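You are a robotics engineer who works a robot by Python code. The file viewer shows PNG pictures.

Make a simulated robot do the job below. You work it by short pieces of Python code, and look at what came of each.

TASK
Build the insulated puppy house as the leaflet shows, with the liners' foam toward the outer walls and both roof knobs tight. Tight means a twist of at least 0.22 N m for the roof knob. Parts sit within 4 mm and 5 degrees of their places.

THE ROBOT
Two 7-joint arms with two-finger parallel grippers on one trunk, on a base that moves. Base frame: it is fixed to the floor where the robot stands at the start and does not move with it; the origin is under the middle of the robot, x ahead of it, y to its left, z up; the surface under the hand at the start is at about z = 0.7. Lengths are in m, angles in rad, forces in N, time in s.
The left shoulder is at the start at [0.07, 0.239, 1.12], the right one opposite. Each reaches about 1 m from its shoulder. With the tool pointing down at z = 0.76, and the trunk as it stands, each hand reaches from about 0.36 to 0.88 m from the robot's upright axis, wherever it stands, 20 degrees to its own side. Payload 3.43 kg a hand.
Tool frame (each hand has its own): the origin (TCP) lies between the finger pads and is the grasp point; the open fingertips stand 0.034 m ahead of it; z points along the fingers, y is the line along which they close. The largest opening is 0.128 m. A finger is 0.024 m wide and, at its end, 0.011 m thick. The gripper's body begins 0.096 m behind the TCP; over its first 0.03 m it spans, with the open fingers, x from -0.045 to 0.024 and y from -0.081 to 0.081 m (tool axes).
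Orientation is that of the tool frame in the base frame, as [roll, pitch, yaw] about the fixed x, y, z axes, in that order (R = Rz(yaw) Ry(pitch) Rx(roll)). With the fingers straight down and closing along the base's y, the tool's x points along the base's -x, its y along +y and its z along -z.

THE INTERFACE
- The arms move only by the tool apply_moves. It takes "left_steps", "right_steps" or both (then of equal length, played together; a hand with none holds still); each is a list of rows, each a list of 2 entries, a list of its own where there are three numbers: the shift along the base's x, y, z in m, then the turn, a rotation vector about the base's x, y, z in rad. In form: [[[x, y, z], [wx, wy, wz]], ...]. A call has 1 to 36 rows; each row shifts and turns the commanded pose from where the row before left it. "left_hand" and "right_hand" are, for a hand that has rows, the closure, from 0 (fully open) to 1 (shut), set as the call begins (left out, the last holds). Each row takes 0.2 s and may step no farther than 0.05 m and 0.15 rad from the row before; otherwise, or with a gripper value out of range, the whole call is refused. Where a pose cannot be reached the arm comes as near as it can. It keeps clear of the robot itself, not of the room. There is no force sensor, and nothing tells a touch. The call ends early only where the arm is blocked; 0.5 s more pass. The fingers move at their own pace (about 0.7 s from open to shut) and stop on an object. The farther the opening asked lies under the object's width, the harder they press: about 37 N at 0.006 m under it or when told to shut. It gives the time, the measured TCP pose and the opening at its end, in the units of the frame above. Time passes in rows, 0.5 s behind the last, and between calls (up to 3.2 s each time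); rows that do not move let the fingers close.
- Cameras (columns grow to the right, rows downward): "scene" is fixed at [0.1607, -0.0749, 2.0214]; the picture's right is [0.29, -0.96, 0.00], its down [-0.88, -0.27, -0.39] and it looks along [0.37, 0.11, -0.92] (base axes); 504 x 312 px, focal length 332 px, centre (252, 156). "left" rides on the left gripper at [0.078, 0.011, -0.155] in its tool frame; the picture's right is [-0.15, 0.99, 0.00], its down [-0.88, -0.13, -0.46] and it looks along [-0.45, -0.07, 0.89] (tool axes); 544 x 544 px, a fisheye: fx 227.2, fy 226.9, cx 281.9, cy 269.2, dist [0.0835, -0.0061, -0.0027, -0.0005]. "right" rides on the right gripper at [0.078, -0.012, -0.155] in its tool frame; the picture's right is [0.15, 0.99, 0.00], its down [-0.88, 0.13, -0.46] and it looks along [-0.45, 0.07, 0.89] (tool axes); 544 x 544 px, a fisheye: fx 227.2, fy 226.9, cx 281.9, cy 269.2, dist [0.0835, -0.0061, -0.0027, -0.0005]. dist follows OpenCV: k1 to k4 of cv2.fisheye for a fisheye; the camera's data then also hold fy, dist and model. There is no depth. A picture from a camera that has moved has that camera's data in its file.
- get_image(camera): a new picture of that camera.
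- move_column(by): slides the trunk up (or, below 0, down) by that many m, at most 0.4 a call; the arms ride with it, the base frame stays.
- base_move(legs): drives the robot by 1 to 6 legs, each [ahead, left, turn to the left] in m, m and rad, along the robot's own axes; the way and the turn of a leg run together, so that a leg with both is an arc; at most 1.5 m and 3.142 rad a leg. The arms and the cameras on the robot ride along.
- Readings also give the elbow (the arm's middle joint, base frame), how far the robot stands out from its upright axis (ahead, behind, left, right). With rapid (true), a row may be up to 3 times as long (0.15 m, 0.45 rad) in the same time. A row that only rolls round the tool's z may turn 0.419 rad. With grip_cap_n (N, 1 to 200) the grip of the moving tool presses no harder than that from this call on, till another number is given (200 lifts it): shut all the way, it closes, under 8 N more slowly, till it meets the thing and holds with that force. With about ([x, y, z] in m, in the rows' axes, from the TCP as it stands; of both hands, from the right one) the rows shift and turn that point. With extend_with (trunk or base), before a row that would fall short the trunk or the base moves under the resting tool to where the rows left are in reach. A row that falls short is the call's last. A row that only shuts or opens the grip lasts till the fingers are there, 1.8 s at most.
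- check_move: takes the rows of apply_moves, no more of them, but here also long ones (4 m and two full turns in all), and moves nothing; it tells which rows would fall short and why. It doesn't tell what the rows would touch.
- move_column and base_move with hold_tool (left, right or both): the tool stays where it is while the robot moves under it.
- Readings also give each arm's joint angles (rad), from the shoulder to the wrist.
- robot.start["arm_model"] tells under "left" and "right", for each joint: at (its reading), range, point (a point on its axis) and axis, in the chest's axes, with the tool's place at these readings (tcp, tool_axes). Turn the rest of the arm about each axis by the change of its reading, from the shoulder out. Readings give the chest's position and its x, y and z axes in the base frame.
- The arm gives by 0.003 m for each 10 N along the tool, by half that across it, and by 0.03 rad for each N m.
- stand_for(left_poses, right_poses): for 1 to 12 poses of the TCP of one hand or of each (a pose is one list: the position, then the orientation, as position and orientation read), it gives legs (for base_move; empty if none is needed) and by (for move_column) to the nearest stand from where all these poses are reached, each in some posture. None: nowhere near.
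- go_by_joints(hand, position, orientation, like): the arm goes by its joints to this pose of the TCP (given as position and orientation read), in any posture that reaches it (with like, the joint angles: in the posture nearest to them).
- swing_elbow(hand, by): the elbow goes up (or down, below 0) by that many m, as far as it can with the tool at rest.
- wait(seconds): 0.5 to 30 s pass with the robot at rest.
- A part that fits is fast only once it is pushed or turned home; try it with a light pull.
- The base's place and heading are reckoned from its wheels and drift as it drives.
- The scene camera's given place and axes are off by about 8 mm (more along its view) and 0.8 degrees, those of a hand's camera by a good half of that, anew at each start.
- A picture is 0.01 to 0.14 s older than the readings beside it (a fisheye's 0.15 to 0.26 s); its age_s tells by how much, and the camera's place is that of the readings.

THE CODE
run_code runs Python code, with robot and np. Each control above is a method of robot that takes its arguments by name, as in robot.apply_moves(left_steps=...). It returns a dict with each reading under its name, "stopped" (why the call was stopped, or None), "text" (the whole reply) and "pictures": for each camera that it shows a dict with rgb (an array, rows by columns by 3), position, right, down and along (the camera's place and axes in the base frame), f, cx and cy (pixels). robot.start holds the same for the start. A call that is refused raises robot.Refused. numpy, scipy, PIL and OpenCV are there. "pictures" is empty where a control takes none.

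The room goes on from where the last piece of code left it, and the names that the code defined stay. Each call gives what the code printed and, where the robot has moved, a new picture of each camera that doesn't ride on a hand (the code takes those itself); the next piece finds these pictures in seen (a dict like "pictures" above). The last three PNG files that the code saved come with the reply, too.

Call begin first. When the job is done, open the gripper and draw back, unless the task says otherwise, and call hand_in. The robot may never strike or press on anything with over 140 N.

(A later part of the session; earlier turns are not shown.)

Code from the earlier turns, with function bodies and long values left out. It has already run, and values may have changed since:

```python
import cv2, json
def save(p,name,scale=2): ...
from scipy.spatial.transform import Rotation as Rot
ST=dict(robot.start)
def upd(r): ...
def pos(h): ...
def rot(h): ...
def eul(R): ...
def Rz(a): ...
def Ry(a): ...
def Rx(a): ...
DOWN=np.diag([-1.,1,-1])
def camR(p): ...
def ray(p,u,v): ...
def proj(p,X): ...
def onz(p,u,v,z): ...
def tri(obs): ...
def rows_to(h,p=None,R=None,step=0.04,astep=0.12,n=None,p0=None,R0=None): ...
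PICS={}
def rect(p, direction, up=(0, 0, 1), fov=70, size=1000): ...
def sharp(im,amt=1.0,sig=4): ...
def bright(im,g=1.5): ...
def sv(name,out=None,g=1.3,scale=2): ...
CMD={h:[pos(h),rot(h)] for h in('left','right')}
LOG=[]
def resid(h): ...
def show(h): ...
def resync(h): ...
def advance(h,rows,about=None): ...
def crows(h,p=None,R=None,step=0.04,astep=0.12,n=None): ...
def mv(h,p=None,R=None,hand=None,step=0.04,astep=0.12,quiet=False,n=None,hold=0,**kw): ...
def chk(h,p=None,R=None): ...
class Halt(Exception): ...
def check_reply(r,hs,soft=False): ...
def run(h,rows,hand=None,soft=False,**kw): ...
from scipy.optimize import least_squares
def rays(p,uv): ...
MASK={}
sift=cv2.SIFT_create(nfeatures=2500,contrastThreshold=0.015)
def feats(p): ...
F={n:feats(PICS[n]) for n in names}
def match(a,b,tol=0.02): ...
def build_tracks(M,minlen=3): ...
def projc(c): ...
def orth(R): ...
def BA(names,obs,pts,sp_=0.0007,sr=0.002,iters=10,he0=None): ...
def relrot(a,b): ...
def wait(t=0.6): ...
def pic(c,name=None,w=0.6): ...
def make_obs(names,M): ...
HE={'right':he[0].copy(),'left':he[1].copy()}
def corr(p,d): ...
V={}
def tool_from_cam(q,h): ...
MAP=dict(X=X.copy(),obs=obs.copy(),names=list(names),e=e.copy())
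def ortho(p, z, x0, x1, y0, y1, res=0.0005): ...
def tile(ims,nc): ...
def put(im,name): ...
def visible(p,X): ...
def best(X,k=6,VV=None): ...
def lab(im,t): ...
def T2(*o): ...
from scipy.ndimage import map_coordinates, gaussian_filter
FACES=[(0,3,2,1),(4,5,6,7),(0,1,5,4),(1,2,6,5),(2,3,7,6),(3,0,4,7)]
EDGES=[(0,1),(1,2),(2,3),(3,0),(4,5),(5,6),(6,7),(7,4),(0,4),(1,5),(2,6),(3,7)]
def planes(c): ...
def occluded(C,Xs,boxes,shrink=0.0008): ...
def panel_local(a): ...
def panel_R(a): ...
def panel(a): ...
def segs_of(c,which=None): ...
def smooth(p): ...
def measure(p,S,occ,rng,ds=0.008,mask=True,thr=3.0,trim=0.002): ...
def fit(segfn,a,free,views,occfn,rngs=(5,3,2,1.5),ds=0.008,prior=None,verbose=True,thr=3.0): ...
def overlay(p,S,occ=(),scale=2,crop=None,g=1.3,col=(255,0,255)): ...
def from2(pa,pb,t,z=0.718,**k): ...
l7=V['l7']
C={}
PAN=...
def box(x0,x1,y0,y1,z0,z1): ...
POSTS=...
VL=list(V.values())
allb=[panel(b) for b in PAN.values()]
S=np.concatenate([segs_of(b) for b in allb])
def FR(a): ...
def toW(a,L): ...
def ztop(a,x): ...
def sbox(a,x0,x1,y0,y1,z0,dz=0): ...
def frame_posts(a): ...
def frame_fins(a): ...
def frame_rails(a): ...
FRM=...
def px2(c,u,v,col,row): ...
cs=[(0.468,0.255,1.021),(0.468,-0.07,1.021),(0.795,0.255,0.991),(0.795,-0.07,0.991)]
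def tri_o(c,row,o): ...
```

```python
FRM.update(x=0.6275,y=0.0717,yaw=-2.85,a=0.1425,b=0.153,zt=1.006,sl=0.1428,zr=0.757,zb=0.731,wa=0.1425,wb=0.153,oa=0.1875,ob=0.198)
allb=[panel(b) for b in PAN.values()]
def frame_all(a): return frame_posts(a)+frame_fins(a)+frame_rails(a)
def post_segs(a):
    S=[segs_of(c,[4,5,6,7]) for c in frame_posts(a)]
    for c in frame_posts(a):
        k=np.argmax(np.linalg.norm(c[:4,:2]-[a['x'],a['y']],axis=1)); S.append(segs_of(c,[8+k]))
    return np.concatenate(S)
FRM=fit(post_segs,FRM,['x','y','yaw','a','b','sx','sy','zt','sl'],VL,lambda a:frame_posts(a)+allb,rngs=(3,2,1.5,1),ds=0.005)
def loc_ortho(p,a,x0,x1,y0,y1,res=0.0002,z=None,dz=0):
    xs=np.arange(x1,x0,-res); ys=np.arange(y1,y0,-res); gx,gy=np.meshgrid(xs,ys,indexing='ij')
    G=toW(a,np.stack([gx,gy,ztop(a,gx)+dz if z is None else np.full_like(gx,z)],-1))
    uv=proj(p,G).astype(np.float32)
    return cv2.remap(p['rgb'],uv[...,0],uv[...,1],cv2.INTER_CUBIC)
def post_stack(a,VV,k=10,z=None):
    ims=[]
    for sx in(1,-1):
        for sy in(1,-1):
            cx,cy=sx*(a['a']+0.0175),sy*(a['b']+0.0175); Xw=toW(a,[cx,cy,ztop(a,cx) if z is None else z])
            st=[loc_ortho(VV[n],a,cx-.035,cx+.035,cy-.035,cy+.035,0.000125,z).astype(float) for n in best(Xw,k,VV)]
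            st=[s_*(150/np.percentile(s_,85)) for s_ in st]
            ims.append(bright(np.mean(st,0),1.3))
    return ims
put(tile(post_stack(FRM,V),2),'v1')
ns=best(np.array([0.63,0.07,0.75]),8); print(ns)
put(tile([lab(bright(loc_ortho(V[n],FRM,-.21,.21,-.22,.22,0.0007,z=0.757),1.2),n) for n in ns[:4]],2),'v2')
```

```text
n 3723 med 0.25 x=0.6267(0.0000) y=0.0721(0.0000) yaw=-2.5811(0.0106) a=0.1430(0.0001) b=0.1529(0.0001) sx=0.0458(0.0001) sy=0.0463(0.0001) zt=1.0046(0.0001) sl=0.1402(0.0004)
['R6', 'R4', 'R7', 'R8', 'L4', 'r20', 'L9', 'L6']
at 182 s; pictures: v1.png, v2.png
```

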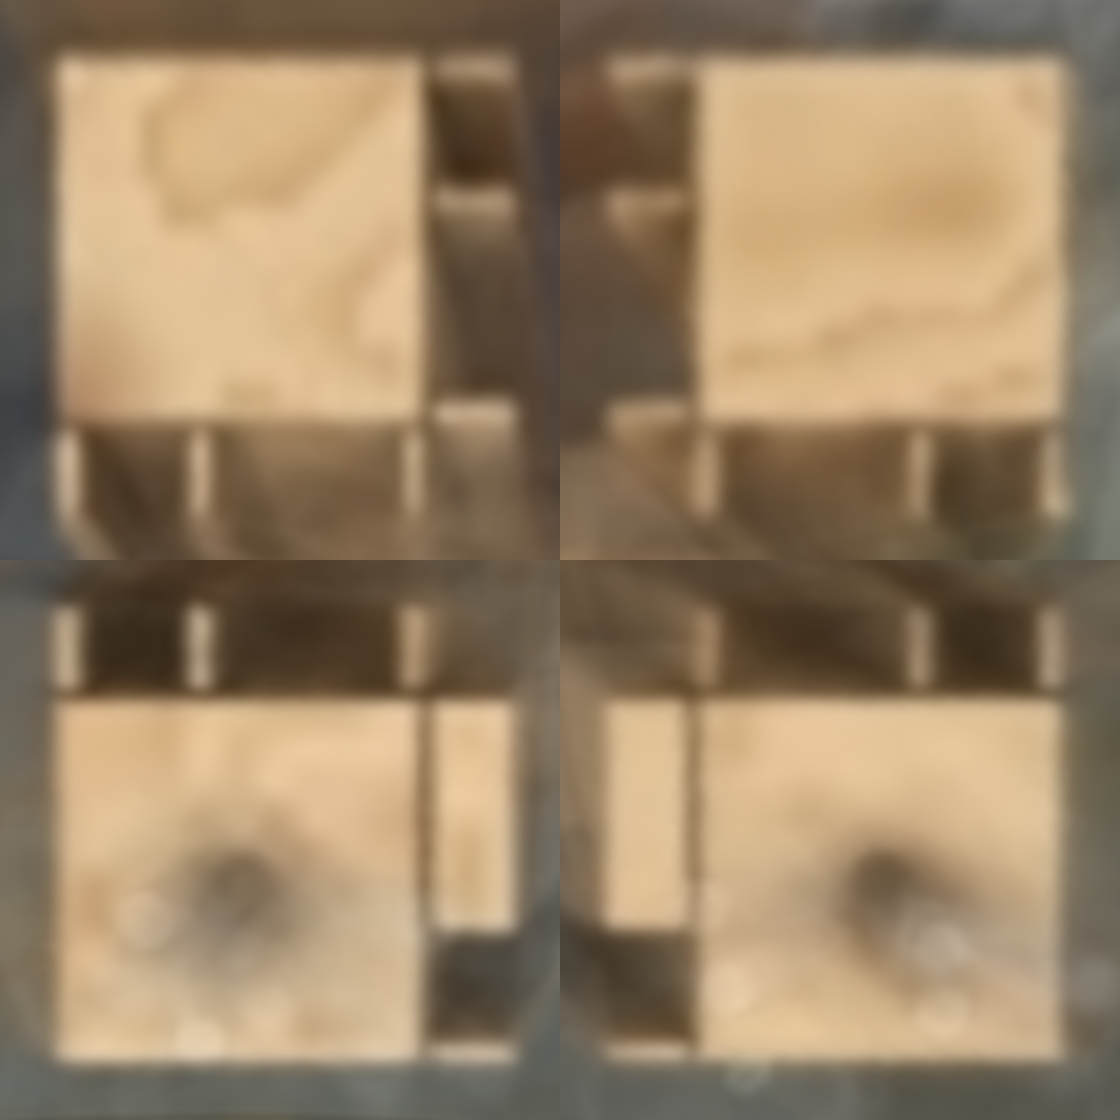

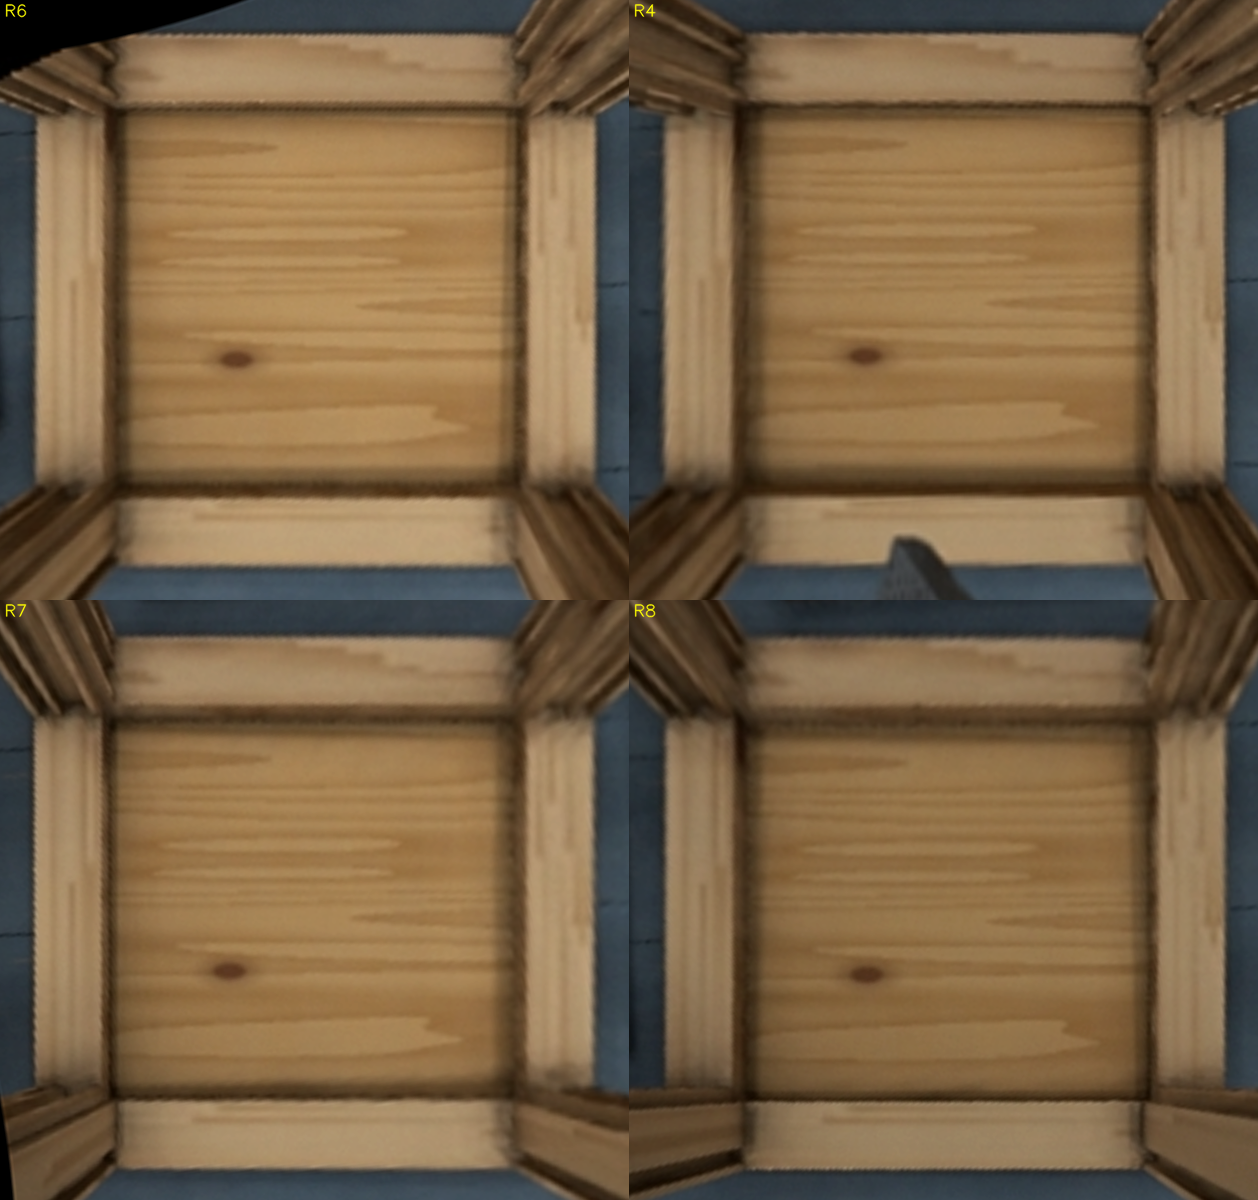

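```python
FRM.update(zr=0.751,zb=0.725,wa=0.140,wb=0.150,oa=0.188,ob=0.198,fd=0.0115,f1=0.001,f2=0.0275,f3=0.044,g1=0.001,g2=0.0275,g3=0.044,d1=0.0005,d2=0.029)
def rail_segs(a,bottom=False):
    S=[]
    for s_ in(-1,1):
        for k in(('wa',) if bottom else ('wa','oa')): S.append([[s_*a[k],-.125,a['zb' if bottom else 'zr']],[s_*a[k],.125,a['zb' if bottom else 'zr']]])
        for k in(('wb',) if bottom else ('wb','ob')): S.append([[-.115,s_*a[k],a['zb' if bottom else 'zr']],[.115,s_*a[k],a['zb' if bottom else 'zr']]])
    return toW(a,np.array(S))
FRM=fit(rail_segs,FRM,['zr','wa','wb','oa','ob'],VL,lambda a:frame_all(a)+allb,rngs=(3,2,1.5,1),ds=0.01)
b=fit(rail_segs,FRM,['x','y','yaw','zr','wa','wb','oa','ob'],VL,lambda a:frame_all(a)+allb,rngs=(1.5,1),ds=0.01)
# heights of map points inside the well, on the rails, on the roof and on the table
Xm=MAP['X']; cnt=np.bincount(MAP['obs'][:,1].astype(int)); Lm=(Xm-[FRM['x'],FRM['y'],0])@FR(FRM)
def zs(m): 
    z=Xm[m&(cnt>=5),2]; return len(z),np.percentile(z,[25,50,75]) if len(z) else None
print('well',zs((abs(Lm[:,0])<.12)&(abs(Lm[:,1])<.13)))
print('rail',zs((abs(Lm[:,0])>.148)&(abs(Lm[:,0])<.18)&(abs(Lm[:,1])<.13)),zs((abs(Lm[:,1])>.158)&(abs(Lm[:,1])<.19)&(abs(Lm[:,0])<.12)))
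print('roof',zs((Xm[:,0]>.5)&(Xm[:,0]<.82)&(Xm[:,1]<-.22)&(Xm[:,1]>-.6)))
print('table',zs((Xm[:,0]>.35)&(Xm[:,0]<.41)&(Xm[:,1]<.72)&(Xm[:,1]>-.15)&(Xm[:,2]>.6)))
put(overlay(V['R7'],rail_segs(FRM),frame_all(FRM),scale=4,crop=(200,0,460,260)),'v1')
put(overlay(V['R1'],rail_segs(FRM),frame_all(FRM),scale=3),'v2')
```

```text
n 5313 med 0.13 zr=0.7477(0.0001) wa=0.1412(0.0001) wb=0.1516(0.0001) oa=0.1894(0.0001) ob=0.1994(0.0001)
n 5367 med 0.13 x=0.6266(0.0000) y=0.0721(0.0000) yaw=-2.6025(0.0203) zr=0.7477(0.0001) wa=0.1412(0.0001) wb=0.1516(0.0001) oa=0.1894(0.0001) ob=0.1994(0.0001)
well (93, array([0.7211, 0.7222, 0.7238]))
rail (20, array([0.7472, 0.748 , 0.749 ])) (34, array([0.7472, 0.7478, 0.7483]))
roof (135, array([0.7265, 0.7272, 0.728 ]))
table (2, array([0.7066, 0.7076, 0.7086]))
at 182 s; pictures: v1.png, v2.png
```

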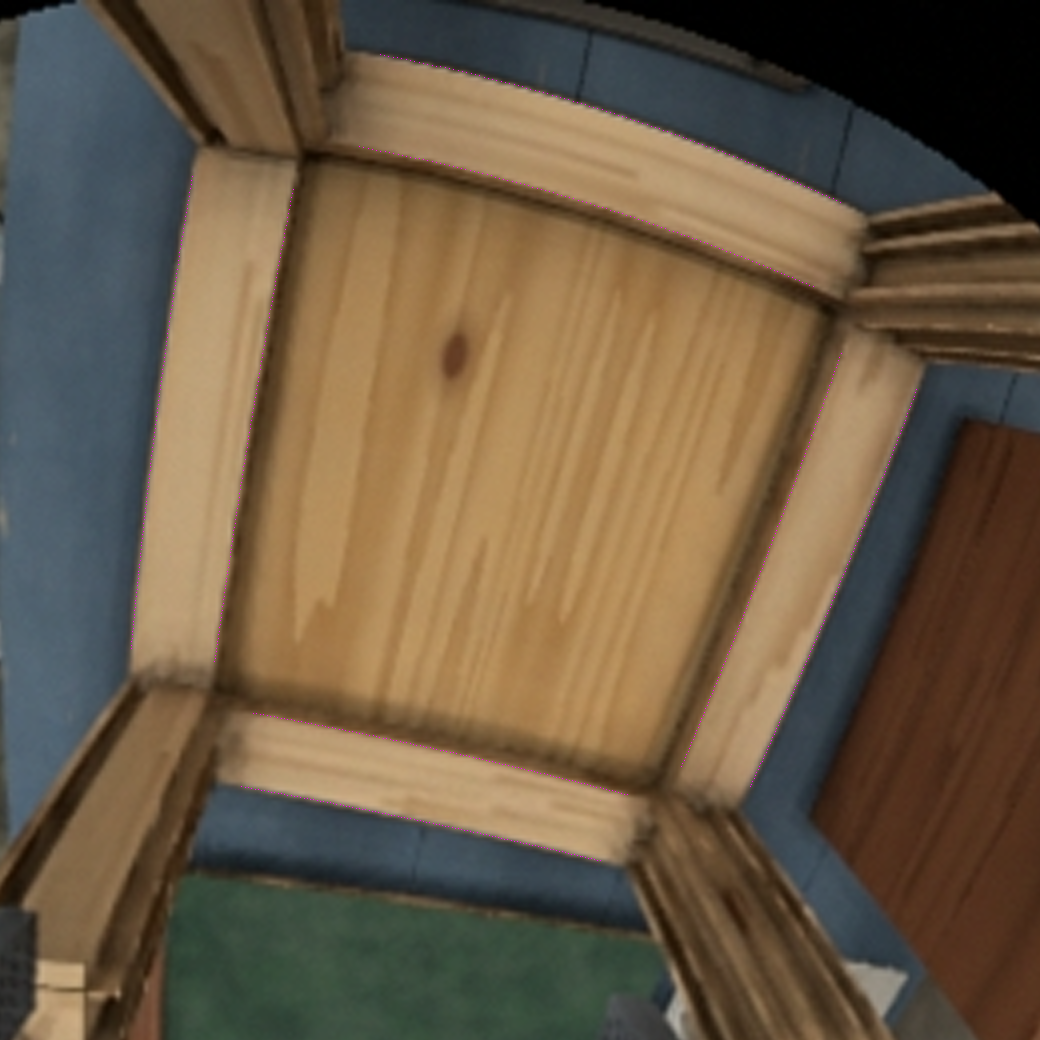

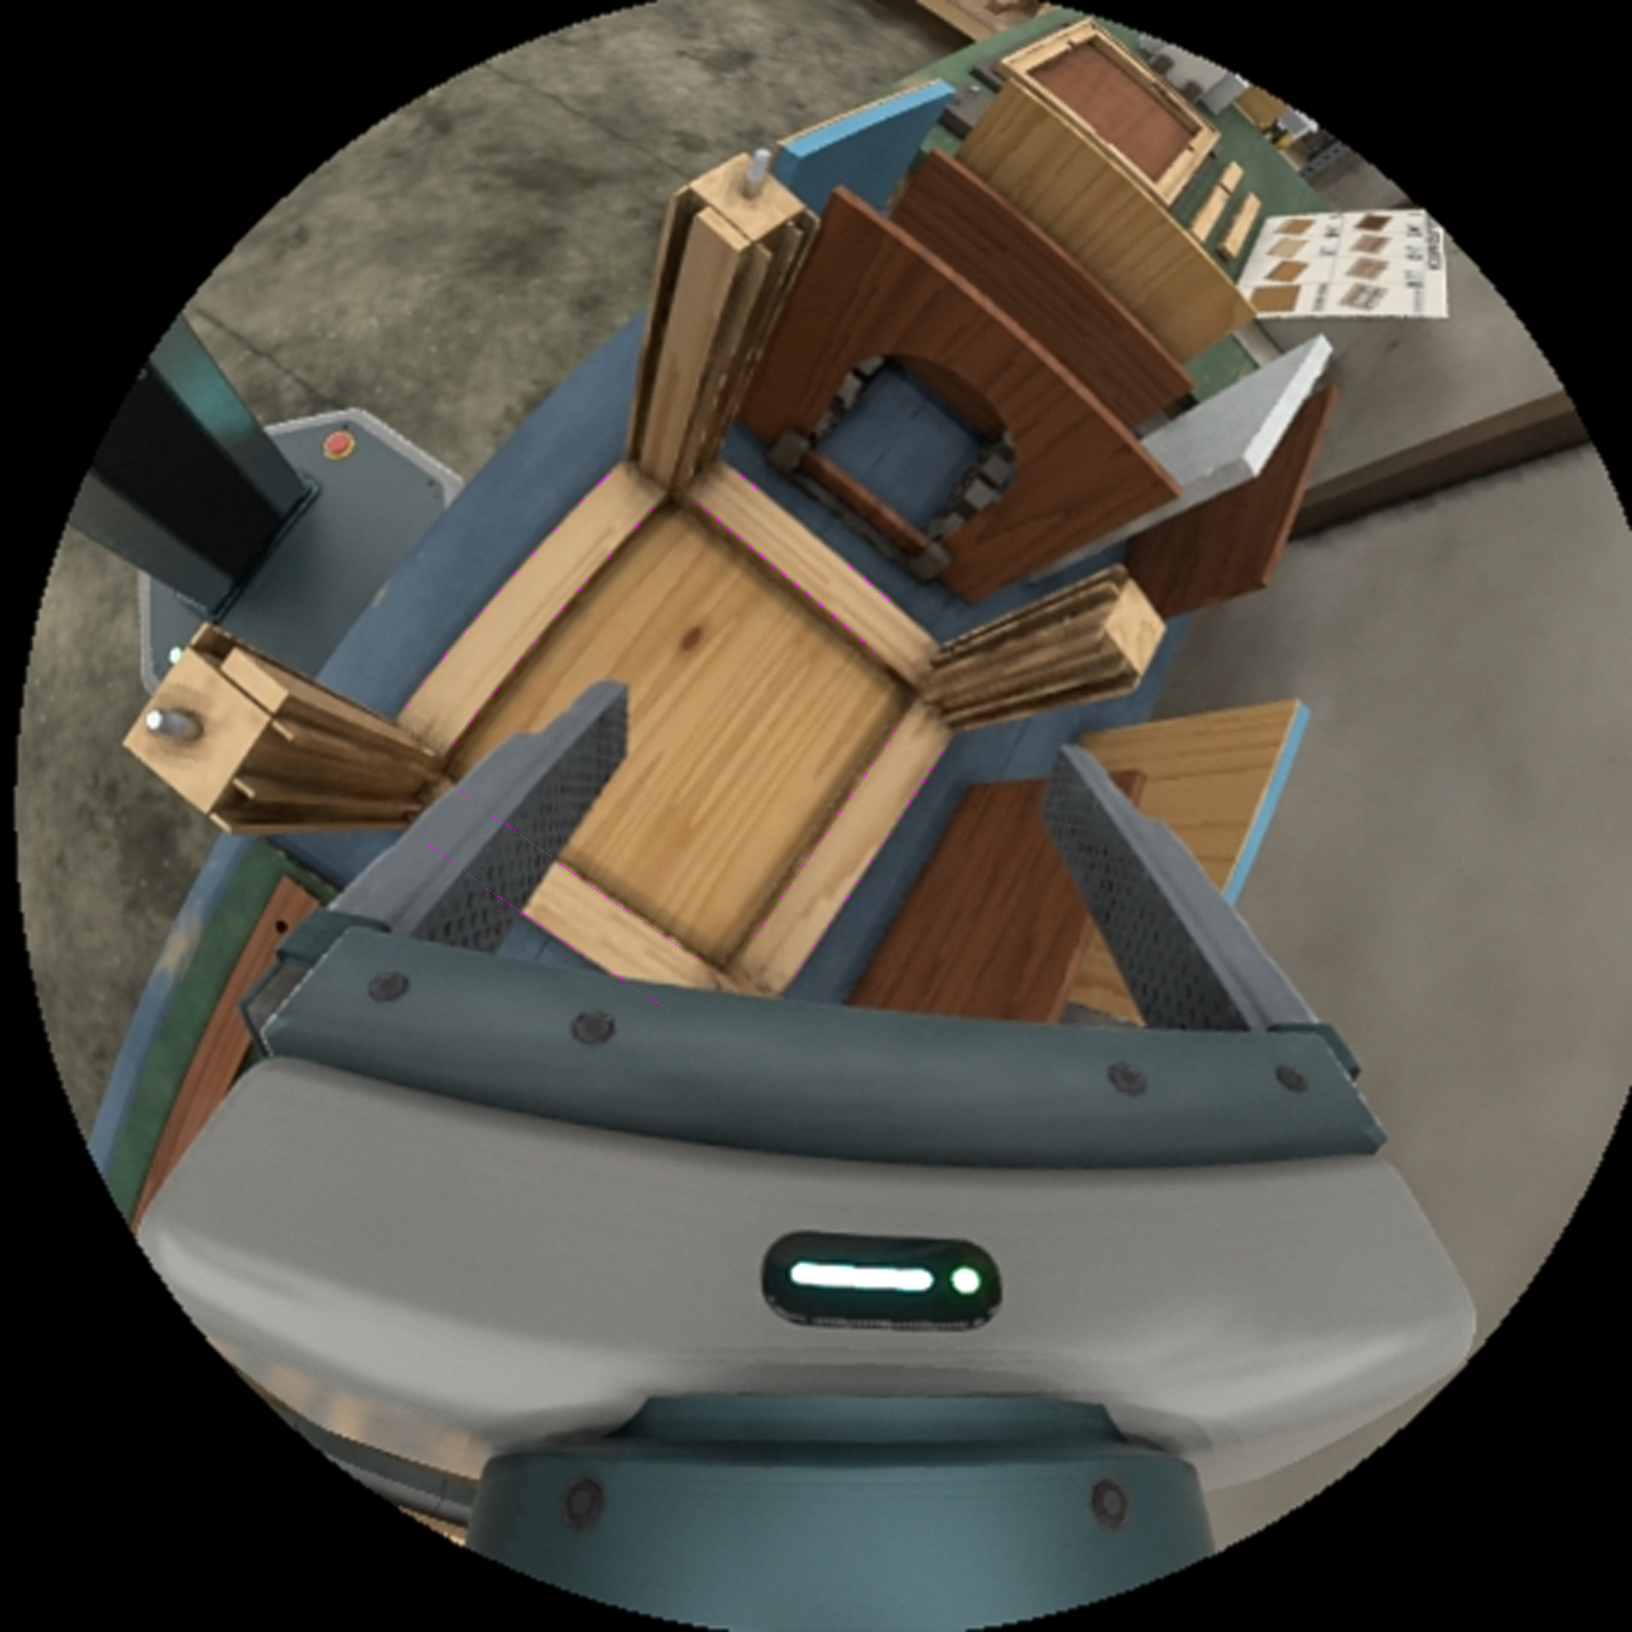

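```python
FRM.update(zb=0.722,wa=0.1425,wb=0.1525,oa=0.1885,ob=0.1985,a=0.1432,b=0.1532,sx=0.0453,sy=0.0453)
print('table NL',T2(('l0',708,228),('l5',333,235),('l13',773,388)))
print('table NR',onz(V['R10'],272/2,349/2,0.703),'green NR',onz(V['l0'],737/2,210/2,0.703),T2(('l0',737,210),('l5',288,220),('l13',807,405)))
print('grey NL',onz(V['R10'],222/2,360/2,0.703))
for nm,(u,v) in dict(nl=(590,213),nr=(277,374),fr=(425,626),fl=(695,540)).items(): print('roof',nm,onz(V['R10'],u/2,v/2,0.727))
for nm,(u,v) in dict(h1=(570,274),h2=(317,398)).items(): print('roof',nm,onz(V['R10'],u/2,v/2,0.74))
print('table far',onz(V['r19'],903/2,170/2,0.703),onz(V['r6'],560/2,437/2,0.703))
def oview(p,z,x0,x1,y0,y1,res):
    im=bright(ortho(p,z,x0,x1,y0,y1,res),1.4); im=np.ascontiguousarray(im)
    for x in np.arange(np.ceil(x0*10),x1*10)/10: r_=int((x1-x)/res); cv2.line(im,(0,r_),(12,r_),(255,255,0)); cv2.putText(im,'%.1f'%x,(14,r_+4),0,0.4,(255,255,0))
    for y in np.arange(np.ceil(y0*10),y1*10)/10: c_=int((y1-y)/res); cv2.line(im,(c_,0),(c_,12),(255,255,0)); cv2.putText(im,'%.1f'%y,(c_-10,24),0,0.4,(255,255,0))
    return im
put(oview(V['R10'],0.727,0.25,0.95,-0.8,-0.1,0.0007),'v1')
chk('right',[0.2,-0.55,1.0],Ry(-20)@DOWN)
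```

```text
table NL (array([0.334 , 0.7386, 0.7067]), np.float64(0.8))
table NR [ 0.3486 -0.6429  0.703 ] green NR [0.3124 0.7826 0.703 ] (array([0.3321, 0.743 , 0.8038]), np.float64(0.6))
grey NL [ 0.3195 -0.7281  0.703 ]
roof nl [ 0.3789 -0.1993  0.727 ]
roof nr [ 0.386  -0.6381  0.727 ]
roof fr [ 0.8166 -0.6386  0.727 ]
roof fl [ 0.8198 -0.2032  0.727 ]
roof h1 [ 0.4376 -0.2461  0.74  ]
roof h2 [ 0.4419 -0.5923  0.74  ]
table far [1.0454 0.5057 0.703 ] [ 1.052  -0.1396  0.703 ]
right hand would fall short: row 8 (row 8: joint 4 at its end (1 is at the shoulder); short by 0.019 m and 0.017 rad; another posture of the arm reaches the last pose; with extend_with the robot looks for a place from which the rows are in reach)
at 182 s; pictures: scene, v1.png
```

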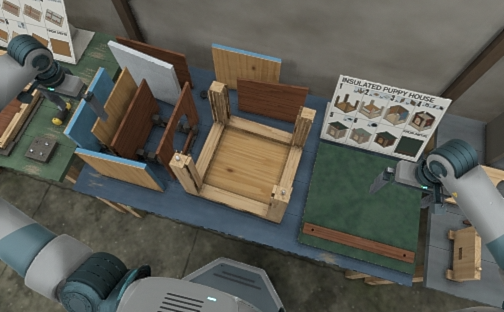

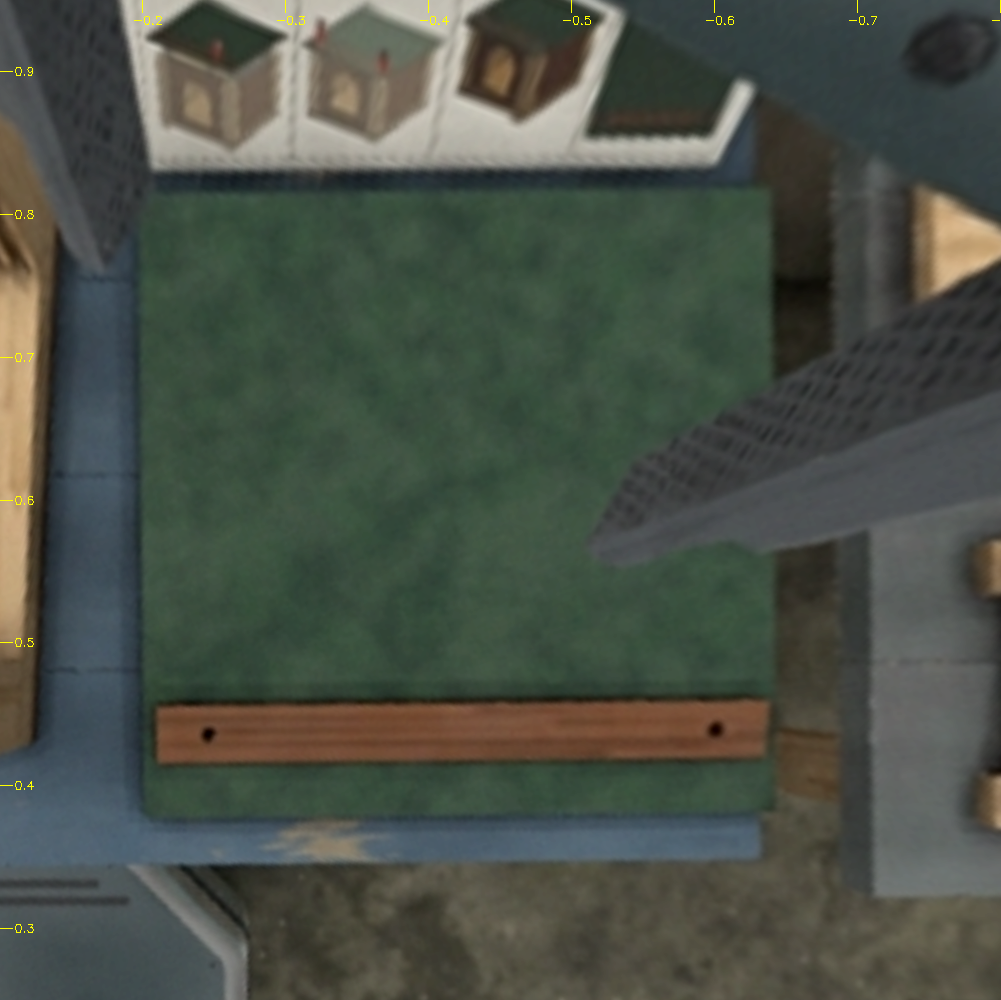

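```python
AM=robot.start['arm_model']
def fk(h,q,chest=None):
    m=AM[h]; P_=np.array(m['point'],float); A_=np.array(m['axis'],float); A_/=np.linalg.norm(A_,axis=1,keepdims=True)
    R=np.eye(3); t=np.zeros(3); pts=[]; axs=[]
    for i in range(7):
        pts.append(R@P_[i]+t); axs.append(R@A_[i])
        Ri=Rot.from_rotvec(A_[i]*(q[i]-m['at'][i])).as_matrix(); t=R@(P_[i]-Ri@P_[i])+t; R=R@Ri
    tcp=R@np.array(m['tcp'])+t; Rt=R@orth(np.array(m['tool_axes']).T)
    cp,cR=chest if chest is not None else (np.array(ST['chest position']),orth(np.array(ST['chest axes']).T))
    return cR@tcp+cp,cR@Rt,np.array(pts)@cR.T+cp,np.array(axs)@cR.T
for h in('left','right'):
    t_,R_,pp,_=fk(h,ST[h+'_joint angles']); print(h,t_-pos(h),Rot.from_matrix(R_@rot(h).T).as_rotvec(),pp[[1,3,5]],ST[h+'_elbow'])
Rv=Rz(20)@Ry(-35)@DOWN
print(robot.check_move(right_steps=crows('right',[0.24,-0.62,1.0],Rv)+rows_to('right',[0.2,-0.62,0.70],Rv,p0=[0.24,-0.62,1.0],R0=Rv))['text'])
```

```text
left [-0.0043 -0.0029  0.0014] [ 0.0037 -0.004  -0.0026] [[0.0689 0.2378 1.2711]
 [0.1755 0.6468 1.3485]
 [0.4929 0.5473 1.4099]] [0.1746, 0.6491, 1.3503]
right [-0.0043 -0.0031  0.0013] [ 0.002  -0.0048 -0.0004] [[ 0.0689 -0.2411  1.2703]
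 [ 0.2531 -0.6242  1.3333]
 [ 0.4968 -0.402   1.4081]] [0.2534, -0.6239, 1.335]
right hand would fall short: row 7, 8, 9, 10 (row 7: joint 7 at its end (1 is at the shoulder); short by 0.026 m and 0.052 rad; another posture of the arm reaches the last pose; with extend_with the robot looks for a place from which the rows are in reach)
at 182 s; pictures: scene
```

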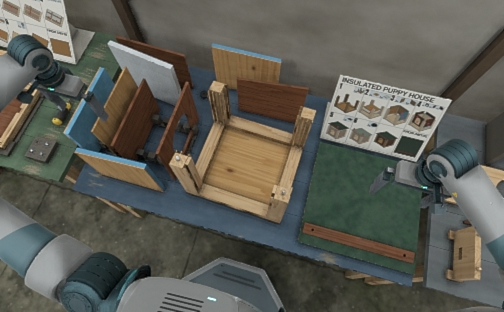

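```python
def path_rows(h,wps,step=0.04,astep=0.12):
    p0,R0=CMD[h]; rows=[]
    for p,R in wps:
        p=p0 if p is None else np.array(p,float); R=R0 if R is None else R
        rows+=rows_to(h,p,R,step,astep,p0=p0,R0=R0); p0,R0=p,R
    return rows
def chkp(h,wps,quiet=False):
    rows=path_rows(h,wps,0.05,0.15)
    if len(rows)>36: rows=path_rows(h,wps,0.12,0.35)
    r=robot.check_move(**{h+'_steps':rows}); ok='every row is in reach' in r['text']
    if not(quiet and ok): print(r['text'])
    return ok
def go(h,wps,hand=None,step=0.04,astep=0.12,check=True,**kw):
    if check and not chkp(h,wps,True): raise Halt('check failed')
    r=run(h,path_rows(h,wps,step,astep),hand,**kw); show(h); return r
for Rv in (Rz(-15)@Ry(-35)@DOWN,Rz(-30)@Ry(-40)@DOWN):
    chkp('right',[([0.35,-0.66,1.05],Rv),([0.24,-0.66,0.9],Rv),([0.22,-0.62,0.66],Rv)])
```

```text
right hand would fall short: row 15, 16 (row 15: joint 3, 7 at its end (1 is at the shoulder); short by 0.035 m and 0.0 rad; another posture of the arm reaches the last pose; with extend_with the robot looks for a place from which the rows are in reach)
right hand would fall short: row 14, 15, 16 (row 14: joint 2, 3 at its end (1 is at the shoulder); short by 0.008 m and 0.0 rad; another posture of the arm reaches the last pose; with extend_with the robot looks for a place from which the rows are in reach)
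at 182 s; pictures: scene
```

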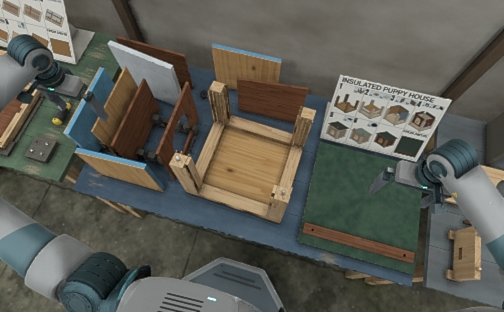

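```python
# feature map with descriptors
mo=MAP['obs']; good=MAP['e']<0.8; DESC=[];DP=[]
cntg=np.bincount(mo[good,1].astype(int),minlength=len(MAP['X']))
for vi_,n in enumerate(MAP['names']):
    m=(mo[:,0]==vi_)&good&(cntg[mo[:,1].astype(int)]>=4); uv=F[n][0]
    for o in mo[m]:
        i=np.argmin(np.abs(uv-o[2:]).sum(1)); DESC.append(F[n][1][i]); DP.append(int(o[1]))
DESC=np.array(DESC); DP=np.array(DP); print(DESC.shape,len(set(DP)))
OFF=dict(R=np.eye(3),t=np.zeros(3))   # world = R*reading + t
def pos(h): return OFF['R']@np.array(ST[h+'_position'],float)+OFF['t']
def rot(h): return OFF['R']@Rot.from_euler('xyz',ST[h+'_orientation']).as_matrix()
def to_read(rows): return [[(OFF['R'].T@np.array(d)).tolist(),(OFF['R'].T@np.array(w)).tolist()] for d,w in rows]
def xform(p,R,t):
    q=dict(p); q['position']=R@p['position']+t
    for k in('right','down','along'): q[k]=R@p[k]
    if 'tcp' in q: q['tcp']=R@p['tcp']+t; q['R']=R@p['R']
    return q
def pic(c,name=None,w=0.6):
    if w: wait(w)
    p=dict(robot.get_image(camera=c)['pictures'][c])
    if c!='scene':
        p=xform(corr(p,HE[c]),OFF['R'],OFF['t']); p.update(hand=c,tcp=pos(c),R=rot(c),grip=ST[c+'_grip_width'],cmd=[CMD[c][0].copy(),CMD[c][1].copy()])
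    PICS[name or c]=p; return p
def run(h,rows,hand=None,soft=False,**kw):
    r=None
    for i in range(0,len(rows),36):
        a={h+'_steps':to_read(rows[i:i+36])}
        if hand is not None: a[h+'_hand']=hand
        r=upd(robot.apply_moves(**a,**kw))
        advance(h,rows[i:i+36])
        LOG.append((h,ST['time'],CMD[h][0].copy(),*resid(h)))
        r['bad']=check_reply(r,[h],soft)
        if r['bad']: break
    return r
def chkp(h,wps,quiet=False):
    rows=path_rows(h,wps,0.05,0.15)
    if len(rows)>36: rows=path_rows(h,wps,0.12,0.35)
    r=robot.check_move(**{h+'_steps':to_read(rows)}); ok='every row is in reach' in r['text']
    if not(quiet and ok): print(r['text'])
    return ok
def mapmatch(p,tol=25):
    g=cv2.cvtColor(p['rgb'],cv2.COLOR_RGB2GRAY); g=cv2.createCLAHE(2.0,(6,6)).apply(g)
    k,d=sift.detectAndCompute(g,p.get('mask',MASK[p['hand']]))
    uv=np.array([a.pt for a in k])-0.25; d=np.sqrt(d/np.maximum(d.sum(1,keepdims=True),1e-9)).astype(np.float32)
    D=2-2*d@DESC.T; pu=proj(p,MAP['X'])[DP]
    D[np.hypot(uv[:,0,None]-pu[None,:,0],uv[:,1,None]-pu[None,:,1])>tol]=9
    j=D.argmin(1); ok=D.min(1)<0.12
    return uv[ok],MAP['X'][DP[j[ok]]]
def delta(x,c): 
    R=Rot.from_rotvec(x[3:]).as_matrix(); return R,c-R@c+x[:3]
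def locate(ps,planar=True,tol=25,verbose=True):
    ms=[mapmatch(p,tol) for p in ps]; c=np.array([0.63,0.07,0.9]) if planar else np.mean([p['position'] for p in ps],0)
    ex=(lambda x:np.array([x[0],x[1],0,0,0,x[2]])) if planar else (lambda x:x)
    def res(x):
        R,t=delta(ex(x),c); return np.concatenate([(proj(xform(p,R,t),X_)-uv).ravel() for p,(uv,X_) in zip(ps,ms)])
    x=np.zeros(3 if planar else 6)
    for f in(6,2,0.7,0.4): x=least_squares(res,x,loss='cauchy',f_scale=f,x_scale=0.001).x
    e_=np.linalg.norm(res(x).reshape(-1,2),axis=1)
    if verbose: print('locate: n',len(e_),'inl',(e_<1).sum(),'med',np.median(e_[e_<2]).round(2),'delta mm/mrad',(ex(x)*1000).round(1))
    return delta(ex(x),c)
def apply_off(R,t):
    OFF['t']=R@OFF['t']+t; OFF['R']=R@OFF['R']
    for h in CMD: CMD[h]=[R@CMD[h][0]+t,R@CMD[h][1]]
def reloc(hs=('left','right'),tol=25):
    ps=[pic(h,w=0.6 if i==0 else 0) for i,h in enumerate(hs)]
    R,t=locate(ps,tol=tol); apply_off(R,t); ps=[xform(p,R,t) for p in ps]
    for h,p in zip(hs,ps): PICS[h]=p; locate([p],False,6)
    return ps
def basepose():
    x,y,th=ST['robot x, y, heading']; p=OFF['R']@np.array([x,y,0])+OFF['t']; return np.array([p[0],p[1],th+np.arctan2(OFF['R'][1,0],OFF['R'][0,0])])
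def bmove(legs,**kw):
    r=upd(robot.base_move(legs=legs,**kw)); check_reply(r,[],True)
    for h in CMD: resync(h)
    print('base',basepose(),'stands out',ST['stands out']); return r
def column(by,**kw):
    r=upd(robot.move_column(by=by,**kw)); check_reply(r,[],True)
    for h in CMD: resync(h)
    print('chest',ST['chest position'],ST['trunk travel left (down, up)']); return r
a=pic('left'); b=pic('right',w=0); locate([a,b]); locate([a],False); locate([b],False)
# far side wall: refit from a better start
for dh in(0.04,-0.04):
    a=dict(x=0.953,y=0.572,z=0.704,yaw=84,w=0.28,t=0.01,h=0.253,dh=dh,lean=0,tip=0)
    others=[panel(b) for j,b in PAN.items() if j!='wallF']+POSTS
    for n in ['l2','l5','l7','L9','l3','l13']: pass
print(T2(('l2',492,523),('l7',608,3)),T2(('l2',492,519),('l5',930,450),('l13',153,213)),T2(('L9',519,527),('l5',930,450),('l13',153,213),('l12',258,457)))
sv('l3'); sv('L10')
```

```text
(9510, 128) 1375
locate: n 478 inl 431 med 0.34 delta mm/mrad [0.  0.6 0.  0.  0.  0.5]
locate: n 250 inl 242 med 0.2 delta mm/mrad [ 0.5  0.3 -1.2 -0.2  0.5  0.9]
locate: n 228 inl 199 med 0.36 delta mm/mrad [ 0.8  2.7 -1.1 -1.9  1.  -1. ]
(array([0.9383, 0.4273, 0.926 ]), np.float64(1.5)) (array([0.9166, 0.4368, 0.9506]), np.float64(1.5)) (array([0.9308, 0.4306, 0.9361]), np.float64(1.1))
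at 183 s; pictures: scene, l3.png, L10.png
```

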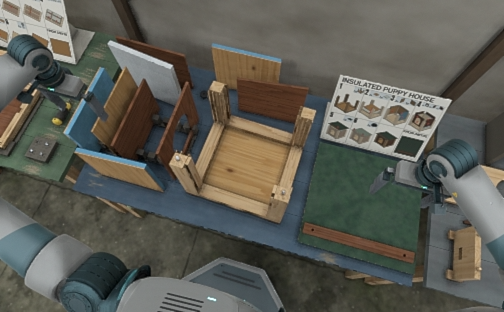

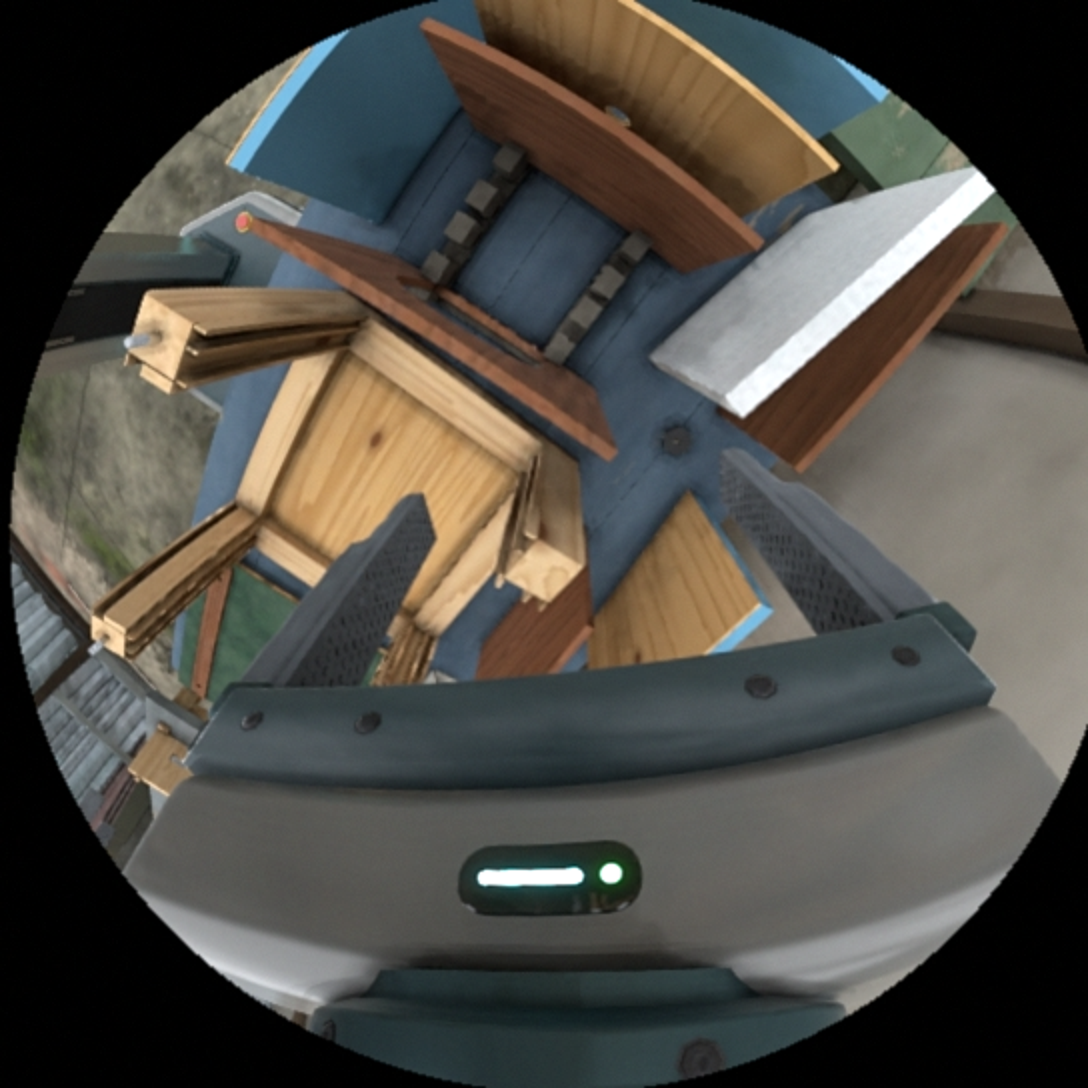

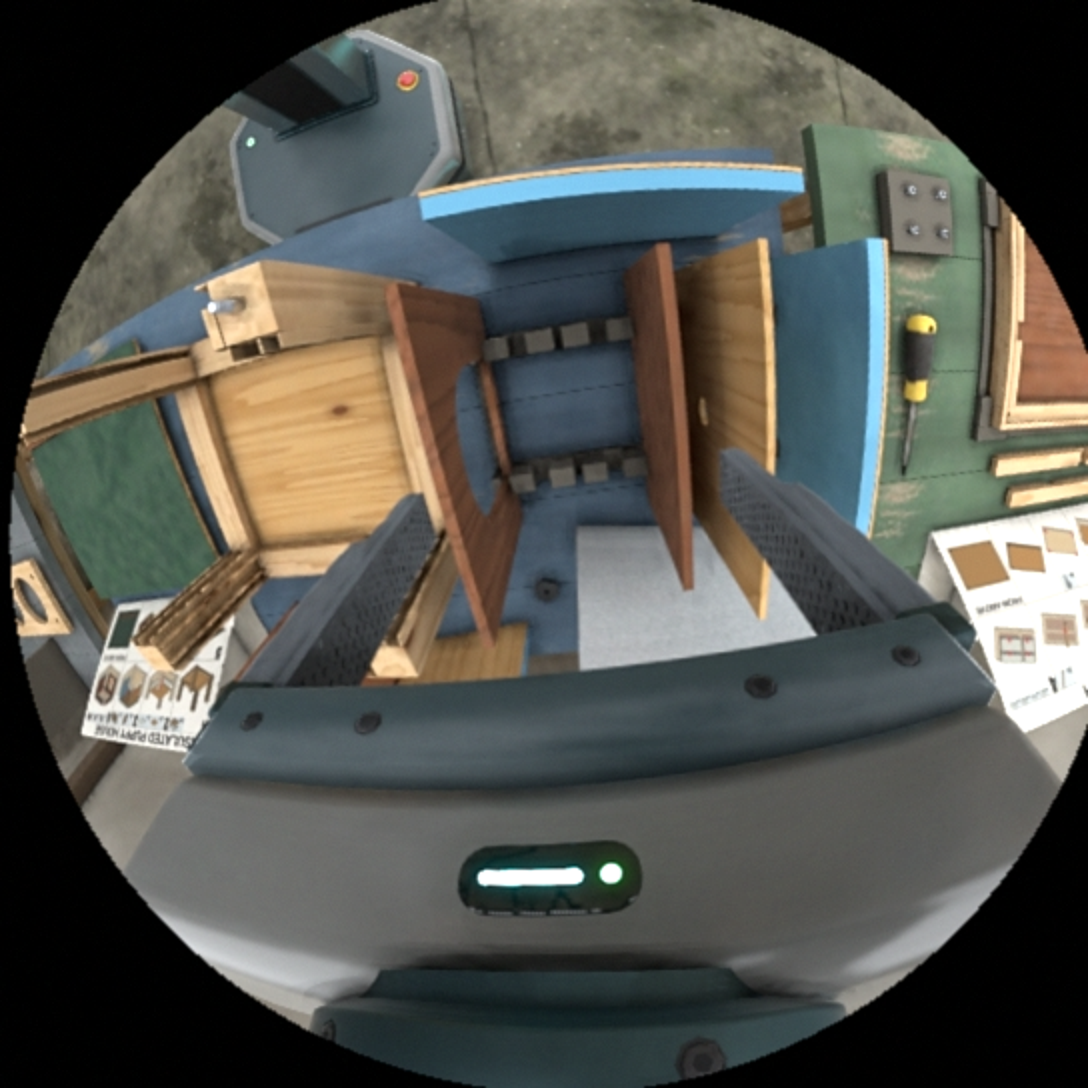

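```python
b_,e_=T2(('l3',1002,227),('l13',218,506),('l5',952,140)); print(b_,e_)
a=from2([0.9308,0.4306,0.937],[0.9308+0.28*np.cos(np.radians(86)),0.4306+0.279,0.977],0.01,z=0.704)
print(a, tri([(V['l3'],501,113.5),(V['l13'],109,253)]))
others=[panel(b) for j,b in PAN.items() if j!='wallF']+POSTS
a=fit(lambda a:segs_of(panel(a)),a,['x','y','yaw'],VL,lambda a:[panel(a)]+others,rngs=(8,6,4,2.5),ds=0.012)
a=fit(lambda a:segs_of(panel(a)),a,['x','y','yaw','w','h','dh','t','lean'],VL,lambda a:[panel(a)]+others,rngs=(2.5,1.5),ds=0.012)
PAN['wallF']=a
put(overlay(V['l3'],segs_of(panel(a)),[panel(a)]+others),'v1')
bmove([[-0.35,0,0]])
Rv=Rz(0)@Ry(-50)@DOWN
chkp('right',[([0.24,-0.35,1.0],Rv),([0.22,-0.35,0.72],Rv)])
```

```text
[0.9114 0.7    0.9795] 3.5
{'x': np.float64(0.9405659063241775), 'y': np.float64(0.5701), 'z': 0.704, 'yaw': np.float64(85.99545662690579), 'w': np.float64(0.279682841277992), 't': 0.01, 'h': np.float64(0.2530000000000001), 'dh': np.float64(0.039999999999999925), 'lean': 0, 'tip': 0} (array([0.915 , 0.7062, 0.9744]), [[0.2, 0.1], [0.2, -0.2]])
n 1514 med 0.28 x=0.9228(0.0001) y=0.5680(0.0001) yaw=93.7942(0.0537)
n 1308 med 0.2 x=0.9205(0.0004) y=0.5681(0.0004) yaw=93.6445(0.1362) w=0.2809(0.0008) h=0.2525(0.0003) dh=0.0387(0.0008) t=0.0097(0.0002) lean=0.6399(0.1169)
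base [-0.3499  0.0011 -0.003 ] stands out [0.557, 0.299, 0.723, 0.698]
right hand would fall short: row 10, 11, 12 (row 10: joint 5, 7 at its end (1 is at the shoulder); short by 0.046 m and 0.0 rad; another posture of the arm reaches the last pose; with extend_with the robot looks for a place from which the rows are in reach)
at 185 s; pictures: scene, v1.png
```

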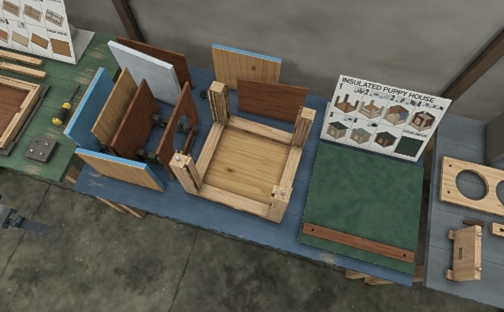

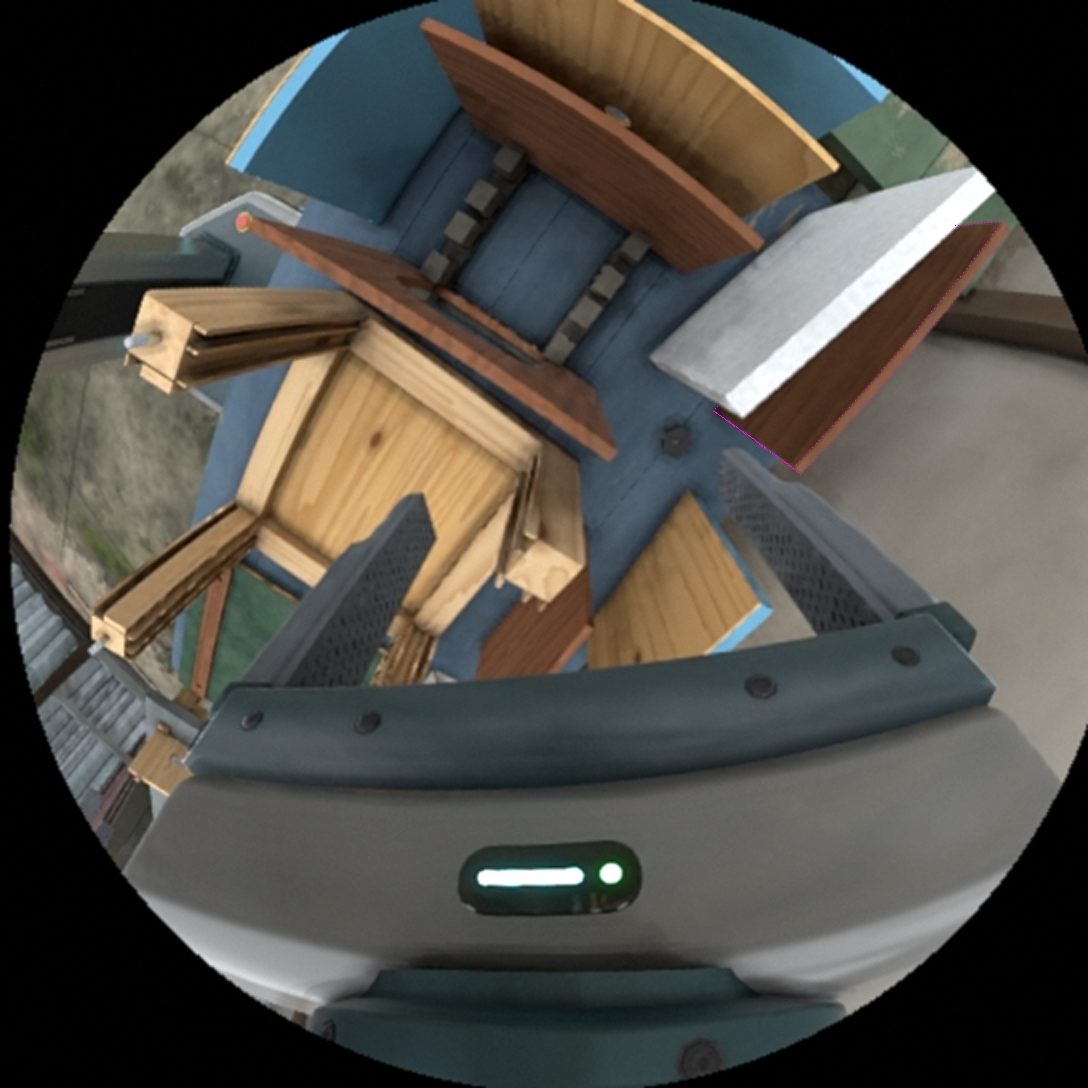

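```python
go('right',[([0.24,-0.38,1.17],Ry(-55)@DOWN)])
go('left',[([0.20,0.35,1.10],Ry(-55)@DOWN)])
column(-0.4)
a=pic('left'); b=pic('right',w=0)
def rv(p,target,name,fov=110,size=1100,g=1.5):
    q=rect(p,np.array(target)-p['position'],fov=fov,size=size); q['rgb']=bright(q['rgb'],g); save(q,name+'.png',1); return q
qa=rv(a,[0.6,0.25,0.4],'v1'); qb=rv(b,[0.45,-0.40,0.68],'v2',fov=85)
PICS['low_l']=a; PICS['low_r']=b
```

```text
right pos [ 0.2406 -0.3803  1.1722] err mm [ 0.6 -0.3  2.2] deg [-0.05 -0.06  0.13] grip 0.128 q [1.71, 1.35, -1.61, 2.38, -2.36, 1.17, -1.93]
left pos [0.1992 0.3511 1.0989] err mm [-0.8  1.1 -1.1] deg [ 0.02  0.34 -0.06] grip 0.128 q [1.93, 1.32, -2.13, 2.52, 0.47, -1.15, 1.51]
chest [-0.3484, -0.0029, 0.8741] [-0.352, 0.588]
at 197 s; pictures: scene, v1.png, v2.png
```

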